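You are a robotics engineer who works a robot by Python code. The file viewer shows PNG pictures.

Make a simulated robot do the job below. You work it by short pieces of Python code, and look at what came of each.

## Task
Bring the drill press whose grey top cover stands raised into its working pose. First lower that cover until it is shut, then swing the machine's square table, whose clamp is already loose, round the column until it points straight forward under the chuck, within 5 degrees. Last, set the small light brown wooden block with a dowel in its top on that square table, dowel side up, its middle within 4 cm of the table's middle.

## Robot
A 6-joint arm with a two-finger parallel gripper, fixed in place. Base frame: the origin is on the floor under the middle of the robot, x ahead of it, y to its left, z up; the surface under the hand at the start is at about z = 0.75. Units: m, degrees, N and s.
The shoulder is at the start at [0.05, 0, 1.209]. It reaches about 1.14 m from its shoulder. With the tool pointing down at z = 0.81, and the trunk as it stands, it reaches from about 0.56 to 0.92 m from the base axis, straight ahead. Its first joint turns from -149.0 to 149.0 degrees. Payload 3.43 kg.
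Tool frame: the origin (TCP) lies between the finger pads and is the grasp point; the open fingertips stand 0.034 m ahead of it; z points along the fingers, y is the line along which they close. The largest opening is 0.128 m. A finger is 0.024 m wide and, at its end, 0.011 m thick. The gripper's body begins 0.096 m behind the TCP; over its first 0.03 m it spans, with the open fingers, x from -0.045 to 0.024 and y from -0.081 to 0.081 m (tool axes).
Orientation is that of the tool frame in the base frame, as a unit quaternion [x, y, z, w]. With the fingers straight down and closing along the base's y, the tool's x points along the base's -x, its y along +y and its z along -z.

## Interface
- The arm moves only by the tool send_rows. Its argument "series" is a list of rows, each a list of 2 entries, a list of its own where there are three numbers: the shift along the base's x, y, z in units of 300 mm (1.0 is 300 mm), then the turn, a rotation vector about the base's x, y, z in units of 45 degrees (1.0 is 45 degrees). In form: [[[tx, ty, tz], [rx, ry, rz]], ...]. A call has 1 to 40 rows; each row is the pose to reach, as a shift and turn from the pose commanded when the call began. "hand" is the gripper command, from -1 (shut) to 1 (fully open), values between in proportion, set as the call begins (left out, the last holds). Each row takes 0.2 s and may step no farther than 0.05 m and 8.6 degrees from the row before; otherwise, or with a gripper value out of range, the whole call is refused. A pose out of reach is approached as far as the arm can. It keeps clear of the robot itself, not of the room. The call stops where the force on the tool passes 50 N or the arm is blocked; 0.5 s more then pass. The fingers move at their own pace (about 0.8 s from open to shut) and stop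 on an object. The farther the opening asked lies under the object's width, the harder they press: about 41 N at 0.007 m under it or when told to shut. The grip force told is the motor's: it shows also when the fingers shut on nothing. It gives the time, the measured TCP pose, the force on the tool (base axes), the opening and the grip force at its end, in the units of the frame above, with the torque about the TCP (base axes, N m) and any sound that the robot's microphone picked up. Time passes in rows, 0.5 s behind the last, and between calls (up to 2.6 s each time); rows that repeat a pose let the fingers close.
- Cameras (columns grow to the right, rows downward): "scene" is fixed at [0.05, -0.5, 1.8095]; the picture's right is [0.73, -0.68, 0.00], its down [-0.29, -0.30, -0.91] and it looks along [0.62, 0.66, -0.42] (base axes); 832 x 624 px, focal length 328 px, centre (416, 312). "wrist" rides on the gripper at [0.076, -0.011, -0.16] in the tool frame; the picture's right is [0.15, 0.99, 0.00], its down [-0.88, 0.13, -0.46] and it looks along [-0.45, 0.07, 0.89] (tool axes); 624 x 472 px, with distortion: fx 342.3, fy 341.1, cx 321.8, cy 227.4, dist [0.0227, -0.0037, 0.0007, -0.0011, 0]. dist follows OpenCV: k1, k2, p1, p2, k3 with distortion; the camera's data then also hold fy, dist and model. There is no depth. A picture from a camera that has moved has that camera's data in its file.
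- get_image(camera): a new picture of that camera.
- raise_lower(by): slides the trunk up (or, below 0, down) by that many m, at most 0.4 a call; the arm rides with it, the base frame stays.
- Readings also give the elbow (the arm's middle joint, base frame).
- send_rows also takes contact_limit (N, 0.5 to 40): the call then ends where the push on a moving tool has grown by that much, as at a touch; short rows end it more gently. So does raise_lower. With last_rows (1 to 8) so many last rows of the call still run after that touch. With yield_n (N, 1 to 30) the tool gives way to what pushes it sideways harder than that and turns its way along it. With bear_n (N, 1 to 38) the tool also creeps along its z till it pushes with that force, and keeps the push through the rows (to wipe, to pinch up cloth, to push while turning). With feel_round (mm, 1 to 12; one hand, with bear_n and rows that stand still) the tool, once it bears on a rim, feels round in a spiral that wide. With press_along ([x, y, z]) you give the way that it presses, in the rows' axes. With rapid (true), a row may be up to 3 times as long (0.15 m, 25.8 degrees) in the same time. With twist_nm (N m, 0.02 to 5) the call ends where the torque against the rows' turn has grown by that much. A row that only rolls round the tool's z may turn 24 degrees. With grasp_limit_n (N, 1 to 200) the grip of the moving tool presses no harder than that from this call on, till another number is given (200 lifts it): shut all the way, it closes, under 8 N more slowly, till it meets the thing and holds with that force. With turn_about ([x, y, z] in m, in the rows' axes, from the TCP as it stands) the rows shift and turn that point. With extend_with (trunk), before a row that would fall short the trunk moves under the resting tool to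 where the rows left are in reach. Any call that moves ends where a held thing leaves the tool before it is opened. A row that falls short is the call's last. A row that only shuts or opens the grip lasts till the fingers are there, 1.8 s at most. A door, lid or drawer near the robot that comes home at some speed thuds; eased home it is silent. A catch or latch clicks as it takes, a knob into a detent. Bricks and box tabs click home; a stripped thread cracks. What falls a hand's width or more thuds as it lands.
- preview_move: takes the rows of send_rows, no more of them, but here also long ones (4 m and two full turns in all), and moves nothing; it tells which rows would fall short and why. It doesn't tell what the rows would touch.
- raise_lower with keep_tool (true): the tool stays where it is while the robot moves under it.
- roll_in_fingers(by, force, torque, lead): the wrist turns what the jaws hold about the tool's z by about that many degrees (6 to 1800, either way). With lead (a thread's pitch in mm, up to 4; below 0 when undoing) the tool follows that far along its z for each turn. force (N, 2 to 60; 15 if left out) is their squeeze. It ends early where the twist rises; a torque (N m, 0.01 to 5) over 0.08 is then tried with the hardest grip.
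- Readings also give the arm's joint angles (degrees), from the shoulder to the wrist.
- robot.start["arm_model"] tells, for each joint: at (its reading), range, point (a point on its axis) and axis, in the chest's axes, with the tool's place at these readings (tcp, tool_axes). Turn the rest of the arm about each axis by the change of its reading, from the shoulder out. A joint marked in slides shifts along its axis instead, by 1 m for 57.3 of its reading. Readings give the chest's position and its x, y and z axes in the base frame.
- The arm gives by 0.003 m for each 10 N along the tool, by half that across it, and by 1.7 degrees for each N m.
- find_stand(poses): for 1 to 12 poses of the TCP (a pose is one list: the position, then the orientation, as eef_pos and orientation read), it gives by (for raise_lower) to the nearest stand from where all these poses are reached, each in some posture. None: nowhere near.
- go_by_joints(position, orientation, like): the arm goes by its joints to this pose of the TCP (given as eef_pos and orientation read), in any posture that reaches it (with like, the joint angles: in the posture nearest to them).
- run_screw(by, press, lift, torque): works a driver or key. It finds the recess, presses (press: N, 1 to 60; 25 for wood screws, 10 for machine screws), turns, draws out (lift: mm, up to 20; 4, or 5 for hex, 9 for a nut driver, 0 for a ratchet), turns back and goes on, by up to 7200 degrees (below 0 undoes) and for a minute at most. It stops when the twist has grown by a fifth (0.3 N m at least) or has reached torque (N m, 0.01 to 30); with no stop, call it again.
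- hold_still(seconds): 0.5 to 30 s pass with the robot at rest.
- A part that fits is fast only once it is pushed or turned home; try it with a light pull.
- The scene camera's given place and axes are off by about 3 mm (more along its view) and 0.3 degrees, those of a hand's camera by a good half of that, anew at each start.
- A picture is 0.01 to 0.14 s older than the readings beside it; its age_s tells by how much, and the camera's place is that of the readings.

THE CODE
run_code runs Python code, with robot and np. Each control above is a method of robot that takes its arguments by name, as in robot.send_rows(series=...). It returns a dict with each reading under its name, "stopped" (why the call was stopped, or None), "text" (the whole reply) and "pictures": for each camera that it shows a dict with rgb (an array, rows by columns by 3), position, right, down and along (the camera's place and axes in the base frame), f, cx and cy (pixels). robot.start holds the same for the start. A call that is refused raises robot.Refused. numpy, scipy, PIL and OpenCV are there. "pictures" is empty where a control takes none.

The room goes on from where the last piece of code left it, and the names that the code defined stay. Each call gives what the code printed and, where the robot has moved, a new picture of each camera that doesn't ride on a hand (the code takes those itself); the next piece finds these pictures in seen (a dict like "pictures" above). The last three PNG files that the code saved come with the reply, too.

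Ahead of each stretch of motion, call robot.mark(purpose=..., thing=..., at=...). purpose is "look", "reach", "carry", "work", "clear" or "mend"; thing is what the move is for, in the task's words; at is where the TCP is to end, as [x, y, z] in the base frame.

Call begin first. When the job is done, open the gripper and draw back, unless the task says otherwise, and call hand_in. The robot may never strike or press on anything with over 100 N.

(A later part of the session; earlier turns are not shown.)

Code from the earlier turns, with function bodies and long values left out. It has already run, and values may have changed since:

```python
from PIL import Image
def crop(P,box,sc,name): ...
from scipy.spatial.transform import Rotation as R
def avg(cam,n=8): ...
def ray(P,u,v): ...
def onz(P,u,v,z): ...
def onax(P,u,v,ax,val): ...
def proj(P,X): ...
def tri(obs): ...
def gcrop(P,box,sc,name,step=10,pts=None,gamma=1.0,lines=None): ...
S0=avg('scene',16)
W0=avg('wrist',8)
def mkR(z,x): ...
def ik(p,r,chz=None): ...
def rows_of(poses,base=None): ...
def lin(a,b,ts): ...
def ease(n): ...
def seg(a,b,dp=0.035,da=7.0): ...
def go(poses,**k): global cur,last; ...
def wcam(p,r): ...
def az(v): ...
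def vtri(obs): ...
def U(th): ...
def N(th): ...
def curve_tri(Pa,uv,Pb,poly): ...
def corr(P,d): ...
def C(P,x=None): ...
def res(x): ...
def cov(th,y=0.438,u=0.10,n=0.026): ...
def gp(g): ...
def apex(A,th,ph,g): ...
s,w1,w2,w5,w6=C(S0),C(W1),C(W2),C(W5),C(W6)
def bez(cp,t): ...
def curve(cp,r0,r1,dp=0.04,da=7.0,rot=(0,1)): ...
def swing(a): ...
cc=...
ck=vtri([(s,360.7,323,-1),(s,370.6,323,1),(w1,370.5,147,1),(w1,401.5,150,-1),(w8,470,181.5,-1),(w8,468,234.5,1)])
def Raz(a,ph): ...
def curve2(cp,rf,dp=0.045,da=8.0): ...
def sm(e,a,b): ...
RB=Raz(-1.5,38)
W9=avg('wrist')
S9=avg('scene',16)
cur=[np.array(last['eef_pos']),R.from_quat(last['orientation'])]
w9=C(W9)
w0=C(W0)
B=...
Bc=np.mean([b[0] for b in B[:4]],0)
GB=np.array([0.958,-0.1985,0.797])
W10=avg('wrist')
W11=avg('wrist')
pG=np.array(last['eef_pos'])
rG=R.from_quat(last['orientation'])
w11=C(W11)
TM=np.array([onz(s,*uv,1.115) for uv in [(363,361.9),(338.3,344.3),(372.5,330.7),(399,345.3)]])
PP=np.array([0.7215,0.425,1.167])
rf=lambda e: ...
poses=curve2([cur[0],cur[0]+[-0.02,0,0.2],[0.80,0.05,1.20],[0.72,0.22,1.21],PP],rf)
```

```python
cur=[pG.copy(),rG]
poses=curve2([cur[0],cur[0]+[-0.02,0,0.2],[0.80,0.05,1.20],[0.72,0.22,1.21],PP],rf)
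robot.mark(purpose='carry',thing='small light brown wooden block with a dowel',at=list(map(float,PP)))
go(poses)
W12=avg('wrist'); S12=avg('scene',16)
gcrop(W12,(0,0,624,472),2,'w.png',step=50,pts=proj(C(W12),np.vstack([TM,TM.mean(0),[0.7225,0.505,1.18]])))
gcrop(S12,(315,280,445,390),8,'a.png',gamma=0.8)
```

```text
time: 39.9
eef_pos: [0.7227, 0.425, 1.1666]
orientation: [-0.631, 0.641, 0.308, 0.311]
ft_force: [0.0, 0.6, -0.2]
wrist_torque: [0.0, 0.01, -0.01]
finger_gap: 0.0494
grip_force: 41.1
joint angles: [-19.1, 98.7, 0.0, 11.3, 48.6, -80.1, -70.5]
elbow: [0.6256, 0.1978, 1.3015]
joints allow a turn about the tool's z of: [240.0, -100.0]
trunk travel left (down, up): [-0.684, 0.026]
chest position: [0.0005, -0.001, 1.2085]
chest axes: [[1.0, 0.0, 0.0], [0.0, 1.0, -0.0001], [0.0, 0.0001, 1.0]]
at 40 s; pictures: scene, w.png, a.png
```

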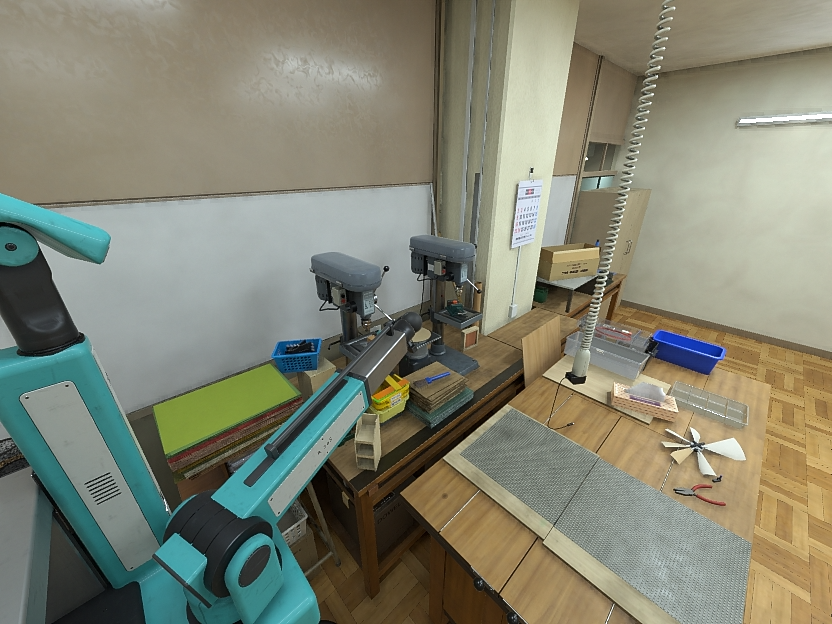

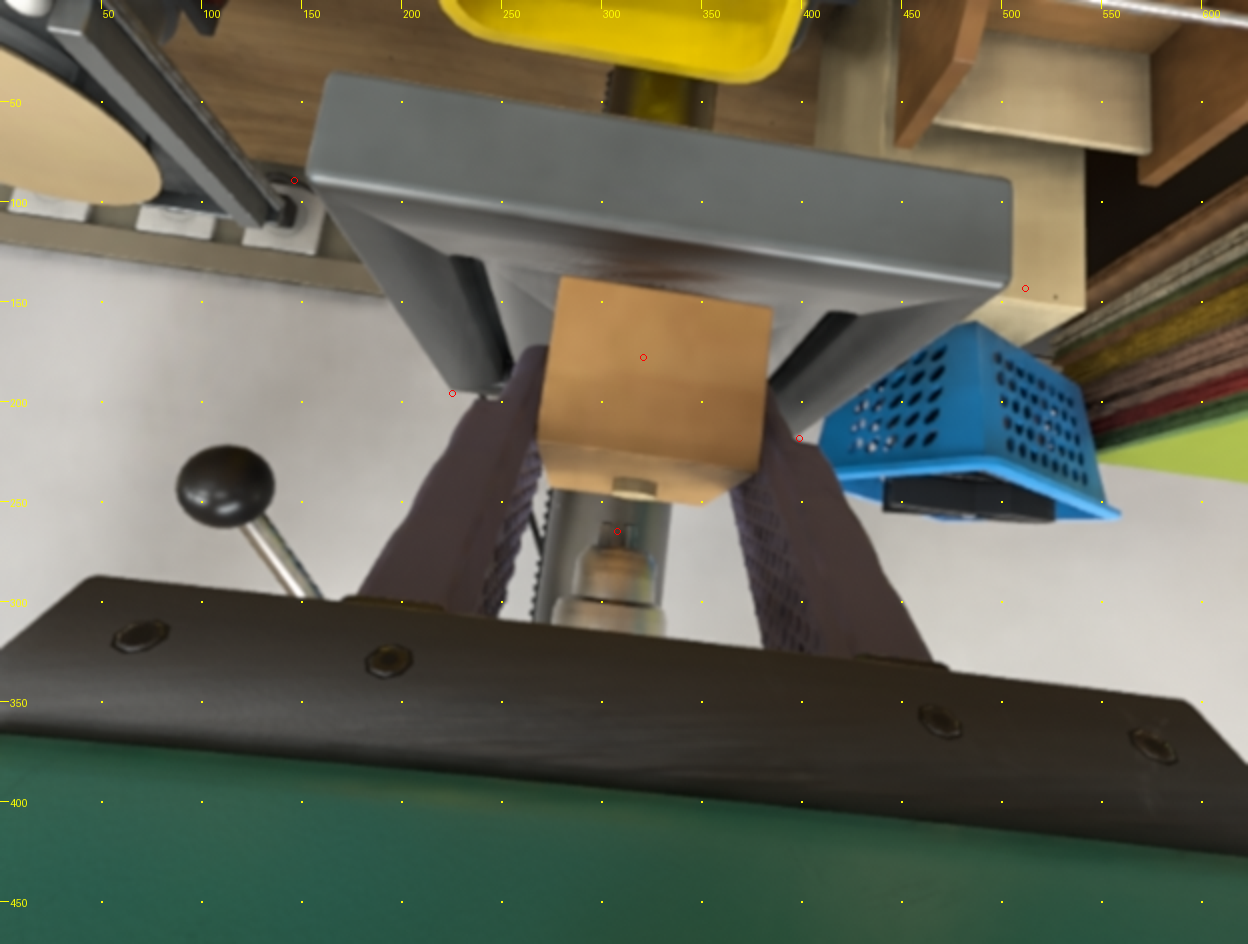

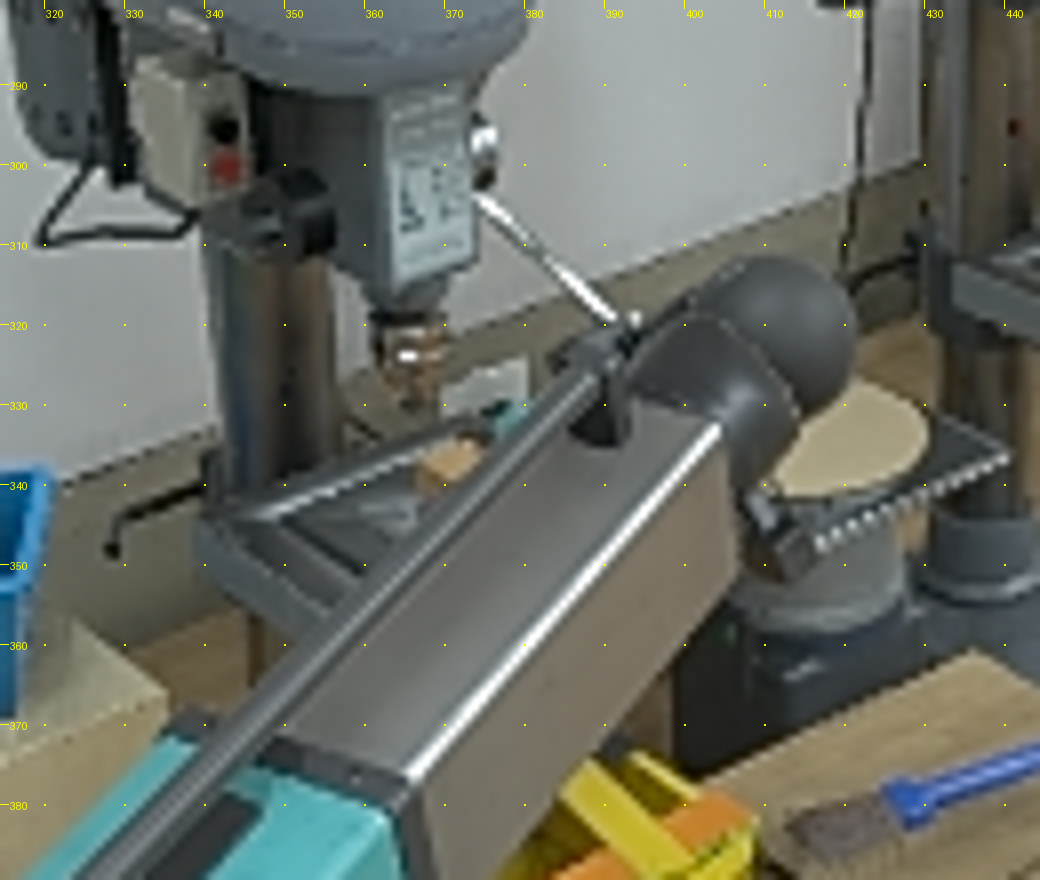

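```python
PL=np.array([0.7205,0.492,1.143])
cp=[cur[0],[0.721,0.45,1.153],[0.7205,0.492,1.158],[0.7205,0.492,1.157],PL]
ts=np.linspace(0,1,400);Pp=np.array([bez(cp,t) for t in ts]);L=np.r_[0,np.cumsum(np.linalg.norm(np.diff(Pp,axis=0),axis=1))]
ds=np.r_[np.arange(0.005,L[-1]-0.012,0.005),np.linspace(L[-1]-0.010,L[-1],6)]
poses=[(np.array([np.interp(e,L,Pp[:,k]) for k in range(3)]),cur[1]) for e in ds]
print(np.array([q[0] for q in poses]))
robot.mark(purpose='carry',thing='small light brown wooden block with a dowel',at=[0.7205,0.492,1.148])
go(poses,contact_limit=3)
W13=avg('wrist')
gcrop(W13,(0,0,624,472),2,'w.png',step=50,pts=proj(C(W13),np.vstack([TM,[0.7225,0.505,1.18]])))
```

```text
[[0.7214 0.4295 1.1648]
 [0.7213 0.4341 1.163 ]
 [0.7212 0.4389 1.1615]
 [0.7212 0.4438 1.1603]
 [0.7211 0.4487 1.1593]
 [0.721  0.4536 1.1586]
 [0.7209 0.4586 1.1579]
 [0.7209 0.4635 1.1574]
 [0.7208 0.4685 1.1569]
 [0.7207 0.4735 1.1565]
 [0.7207 0.4785 1.156 ]
 [0.7206 0.4834 1.1553]
 [0.7205 0.4882 1.1537]
 [0.7205 0.4899 1.1525]
 [0.7205 0.4911 1.1509]
 [0.7205 0.4917 1.149 ]
 [0.7205 0.4919 1.147 ]
 [0.7205 0.492  1.145 ]
 [0.7205 0.492  1.143 ]]
time: 44.3
eef_pos: [0.7188, 0.494, 1.1485]
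orientation: [-0.631, 0.64, 0.309, 0.312]
ft_force: [1.3, -0.2, 0.4]
wrist_torque: [0.05, -0.06, 0.03]
finger_gap: 0.0494
grip_force: 41.1
joint angles: [-24.2, 97.1, 0.0, 12.4, 47.6, -75.1, -68.4]
elbow: [0.627, 0.2609, 1.2872]
joints allow a turn about the tool's z of: [240.0, -100.0]
trunk travel left (down, up): [-0.684, 0.026]
chest position: [0.0004, -0.0011, 1.2085]
chest axes: [[1.0, 0.0, 0.0001], [0.0, 1.0, 0.0], [-0.0001, 0.0, 1.0]]
stopped in row 19: the force on the tool changed by as much as was asked; the commanded pose now lies on the row's line, as far along as the tool got
at 44 s; pictures: scene, w.png
```

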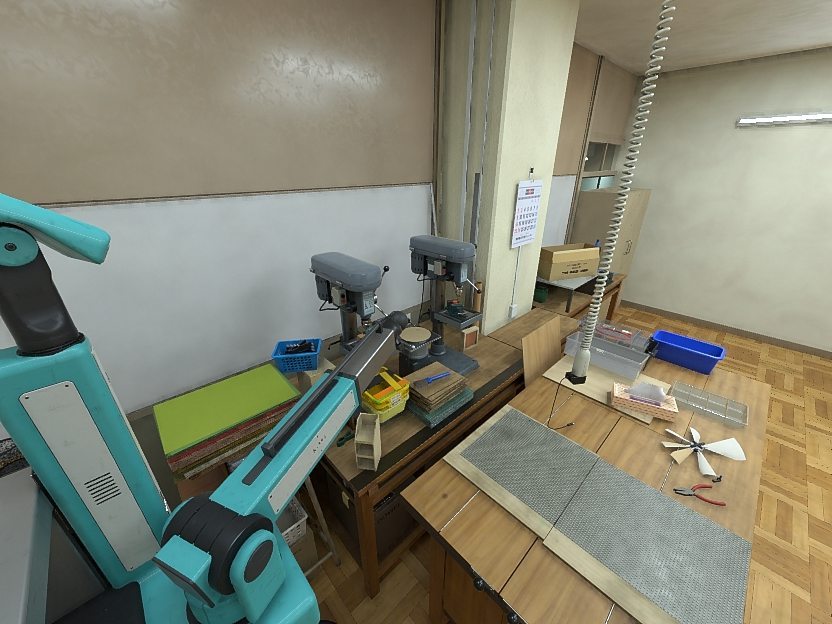

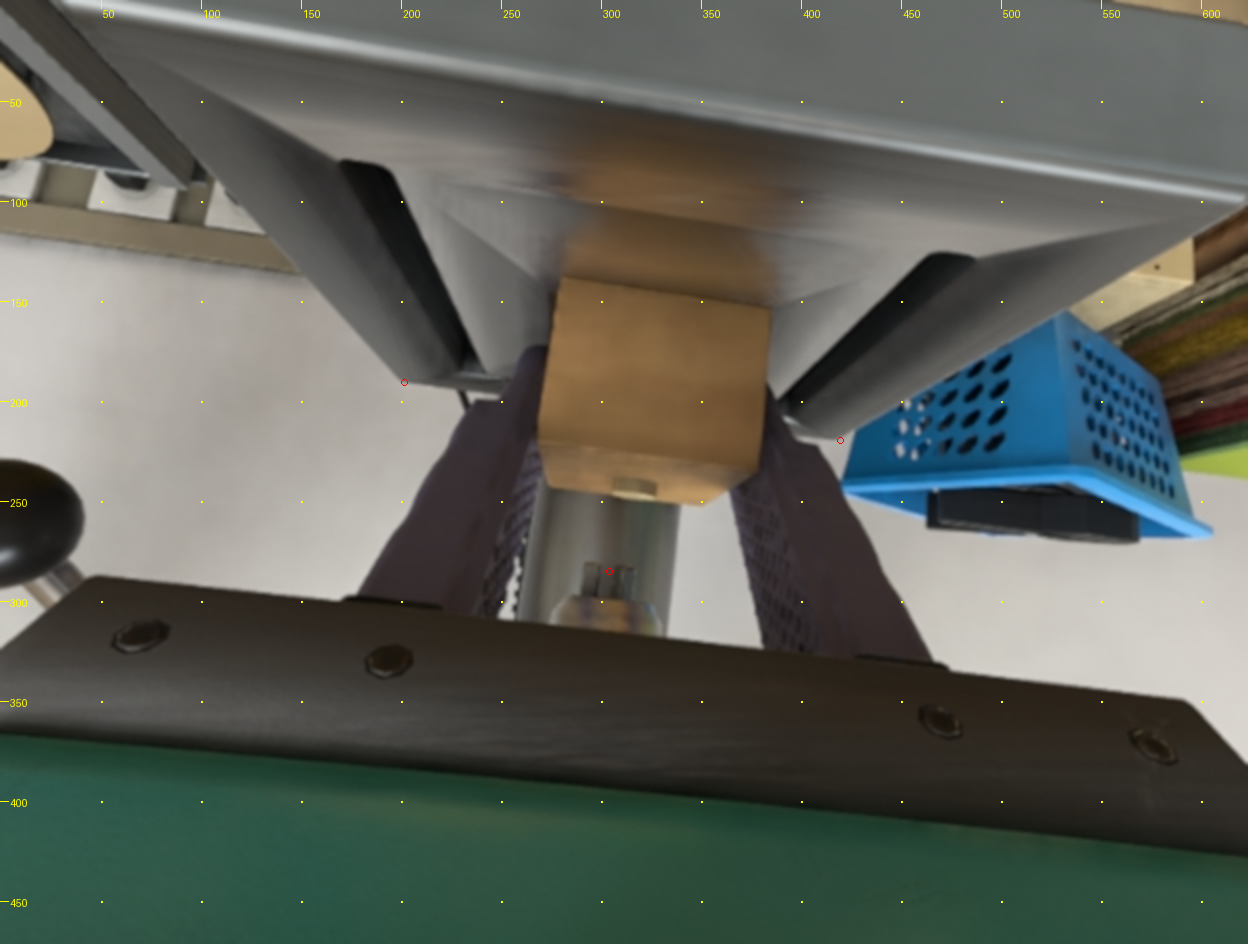

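```python
END=np.array([0.745,0.29,1.21])
robot.mark(purpose='clear',thing='small light brown wooden block with a dowel',at=list(map(float,END)))
go([(cur[0],cur[1])],hand=gp(0.085))
if last['finger_gap']>0.07:
    cur=[np.array(last['eef_pos']),R.from_quat(last['orientation'])];r_=cur[1]
    go(curve2([cur[0],cur[0]-0.09*r_.as_matrix()[:,2],END],lambda e:r_,dp=0.035),hand=1)
W14=avg('wrist'); S14=avg('scene',16)
gcrop(W14,(0,0,624,472),2,'w.png',step=50,pts=proj(C(W14),np.vstack([TM,[0.7225,0.505,1.18]])))
gcrop(S14,(295,240,435,385),7,'a.png',gamma=0.8,pts=proj(s,TM))
d=np.abs(S14['rgb'].astype(int)-S0['rgb'].astype(int)).max(2);Image.fromarray(np.clip(d*4,0,255).astype(np.uint8)).save('b.png')
```

```text
time: 45.2
eef_pos: [0.7187, 0.4941, 1.1484]
orientation: [-0.631, 0.64, 0.309, 0.312]
ft_force: [0.1, 0.2, 0.1]
mean force: [0.14, -0.17, 0.34]
wrist_torque: [0.01, -0.01, -0.01]
finger_gap: 0.0855
grip_force: 0.1
joint angles: [-24.2, 97.1, 0.0, 12.4, 47.6, -75.1, -68.4]
elbow: [0.627, 0.2609, 1.2872]
joints allow a turn about the tool's z of: [240.0, -100.0]
trunk travel left (down, up): [-0.684, 0.026]
chest position: [0.0004, -0.001, 1.2085]
chest axes: [[1.0, 0.0, 0.0001], [0.0, 1.0, 0.0], [-0.0001, 0.0, 1.0]]
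time: 47.2
eef_pos: [0.7458, 0.2885, 1.211]
orientation: [-0.63, 0.641, 0.307, 0.314]
ft_force: [0.0, -0.1, -0.8]
wrist_torque: [0.0, -0.01, 0.01]
finger_gap: 0.1282
grip_force: 0.0
joint angles: [-7.8, 102.3, 0.0, 11.2, 51.2, -90.7, -74.9]
elbow: [0.6451, 0.0833, 1.3402]
joints allow a turn about the tool's z of: [240.0, -90.0]
trunk travel left (down, up): [-0.684, 0.026]
chest position: [0.0004, -0.0011, 1.2085]
chest axes: [[1.0, 0.0, 0.0], [0.0, 1.0, 0.0], [0.0, 0.0, 1.0]]
at 47 s; pictures: scene, w.png, a.png, b.png
```

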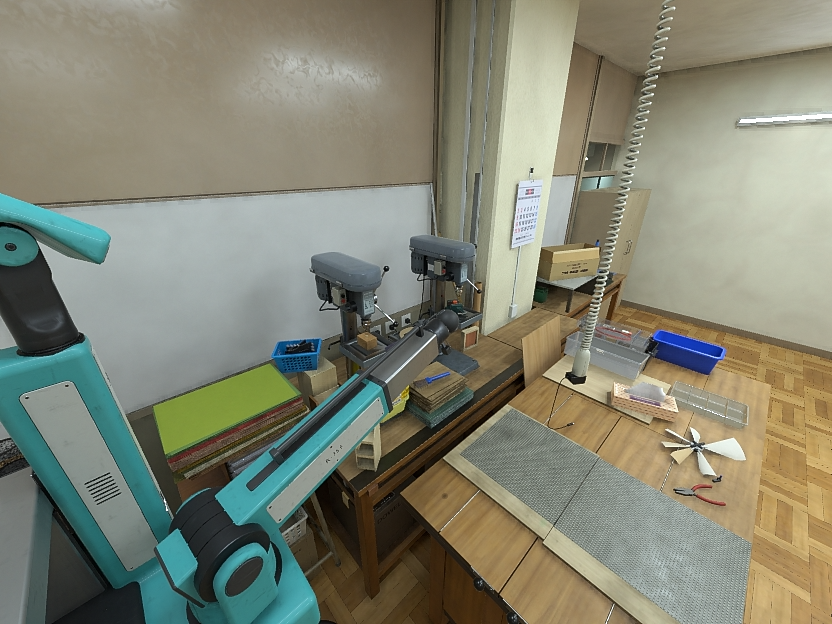

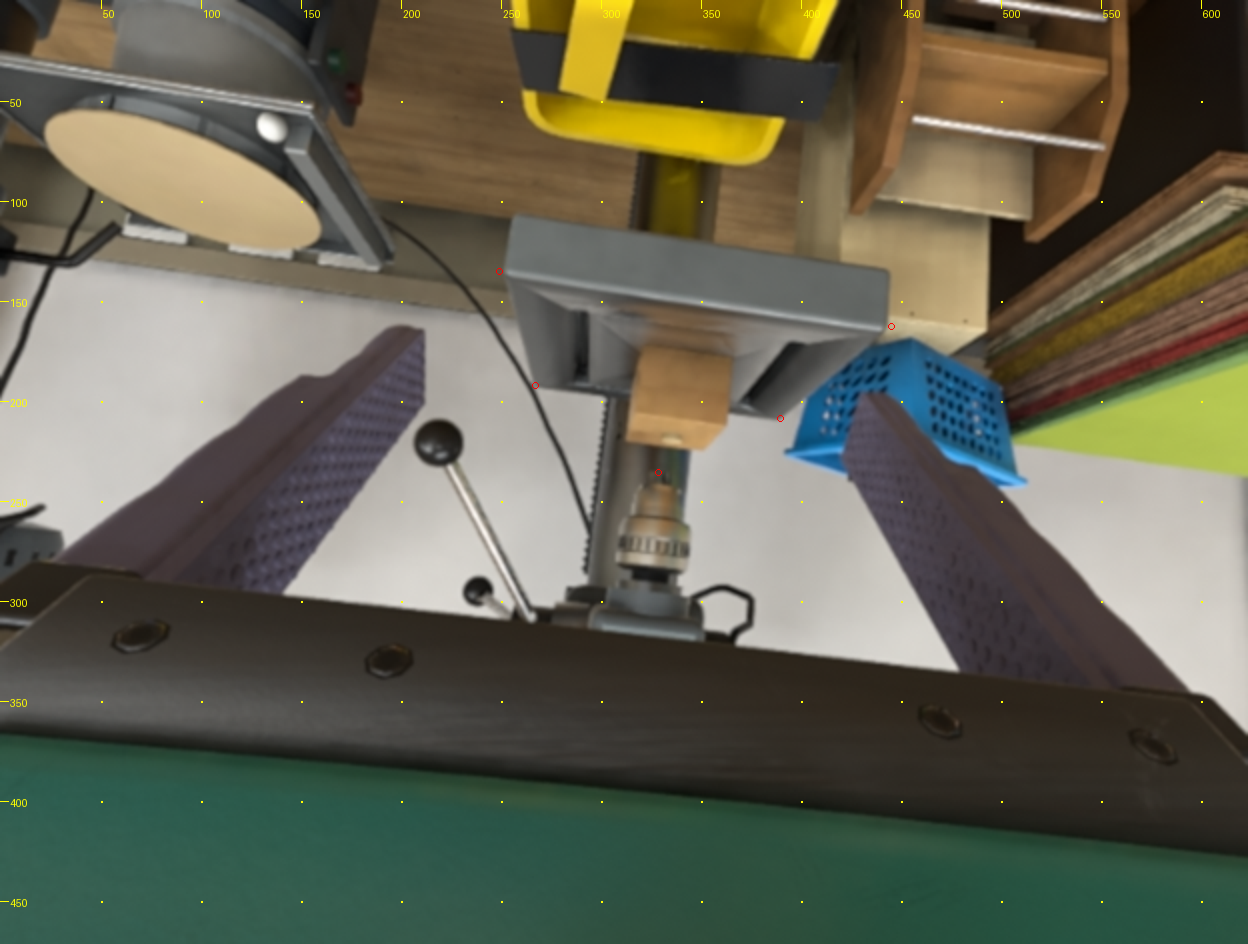

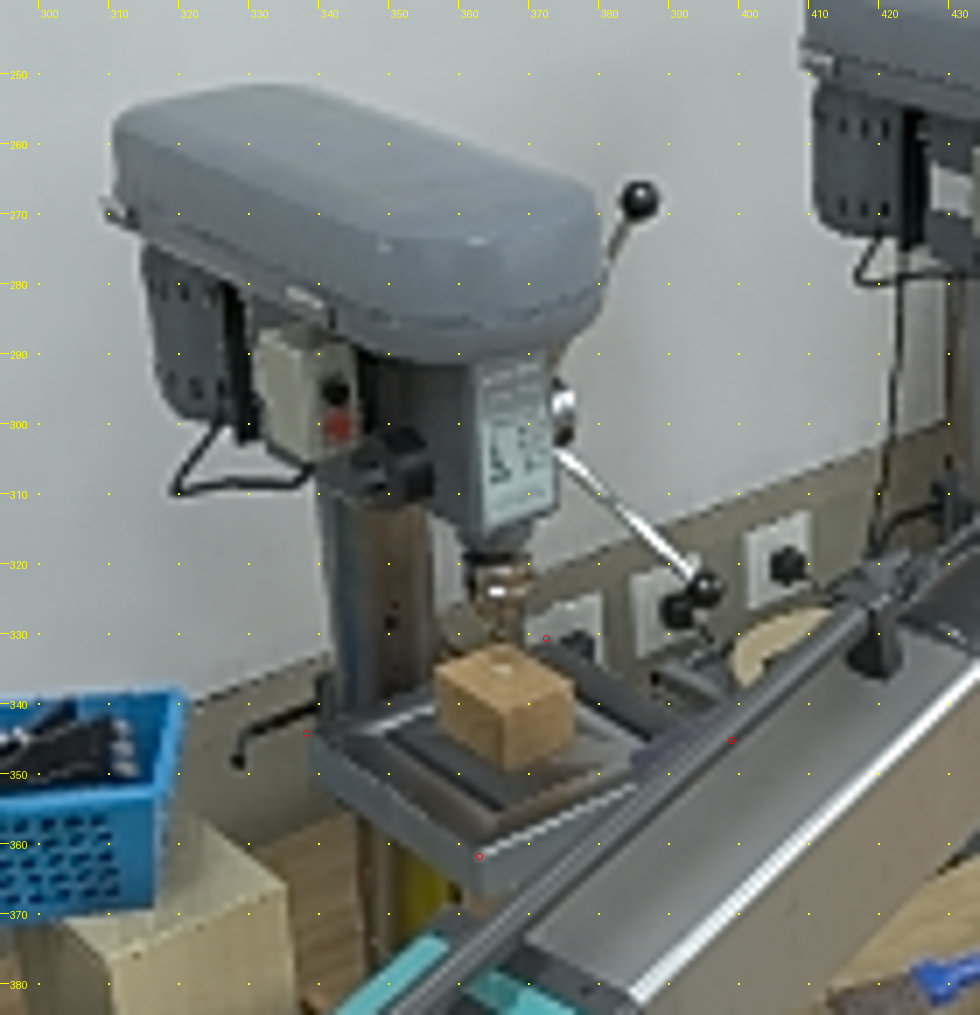

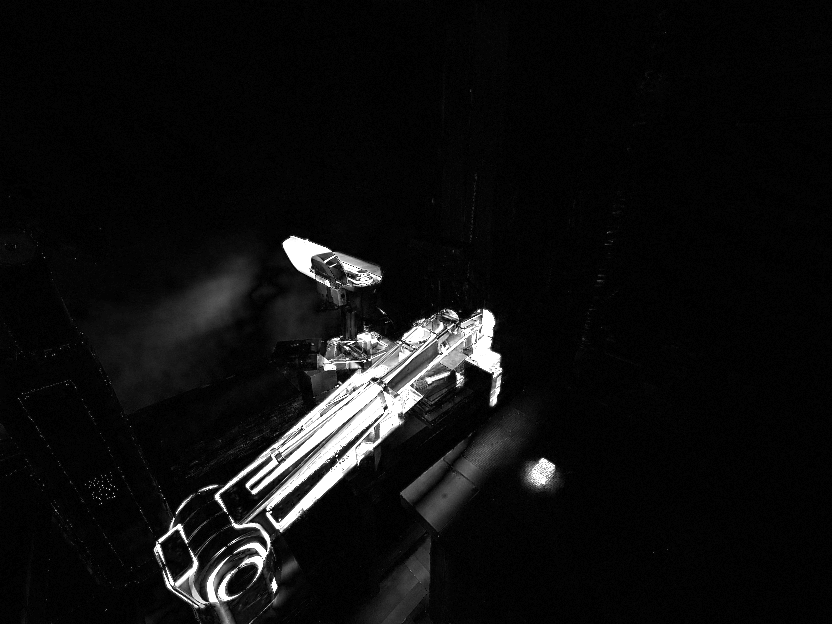

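```python
w14=C(W14);w12=C(W12)
cs=[tri([(s,363,361.9),(w14,442,163),(w12,504,142)]),tri([(s,338.3,344.3),(w14,390,208)]),tri([(s,372.5,330.7),(w14,267,192),(w12,224,194)]),tri([(s,399,345.3),(w14,251,135),(w12,152,88)])]
cs=np.array([c[0] for c in cs]);m=cs.mean(0);print(cs,m)
dw=tri([(s,366.3,335),(w14,335,220)]);print(dw,'offset',np.linalg.norm((dw[0]-m)[:2]))
print('table angle to column-chuck line',az(m[:2]-cc[0][:2])-az(ck[0][:2]-cc[0][:2]),'edge',az(cs[3]-cs[0]))
```

```text
[[0.6328 0.411  1.1132]
 [0.6329 0.5881 1.1146]
 [0.8107 0.5898 1.1133]
 [0.8087 0.4053 1.1155]] [0.7213 0.4985 1.1142]
(array([0.7176, 0.5024, 1.161 ]), [array([0., 0.]), array([-0.1,  0.1])]) offset 0.005340877679080905
table angle to column-chuck line -0.1335506148802068 edge -1.8550708876237387
at 47 s; pictures: none, as the robot has not moved
```

Request:
hand_in()

```text
Handed in.
```

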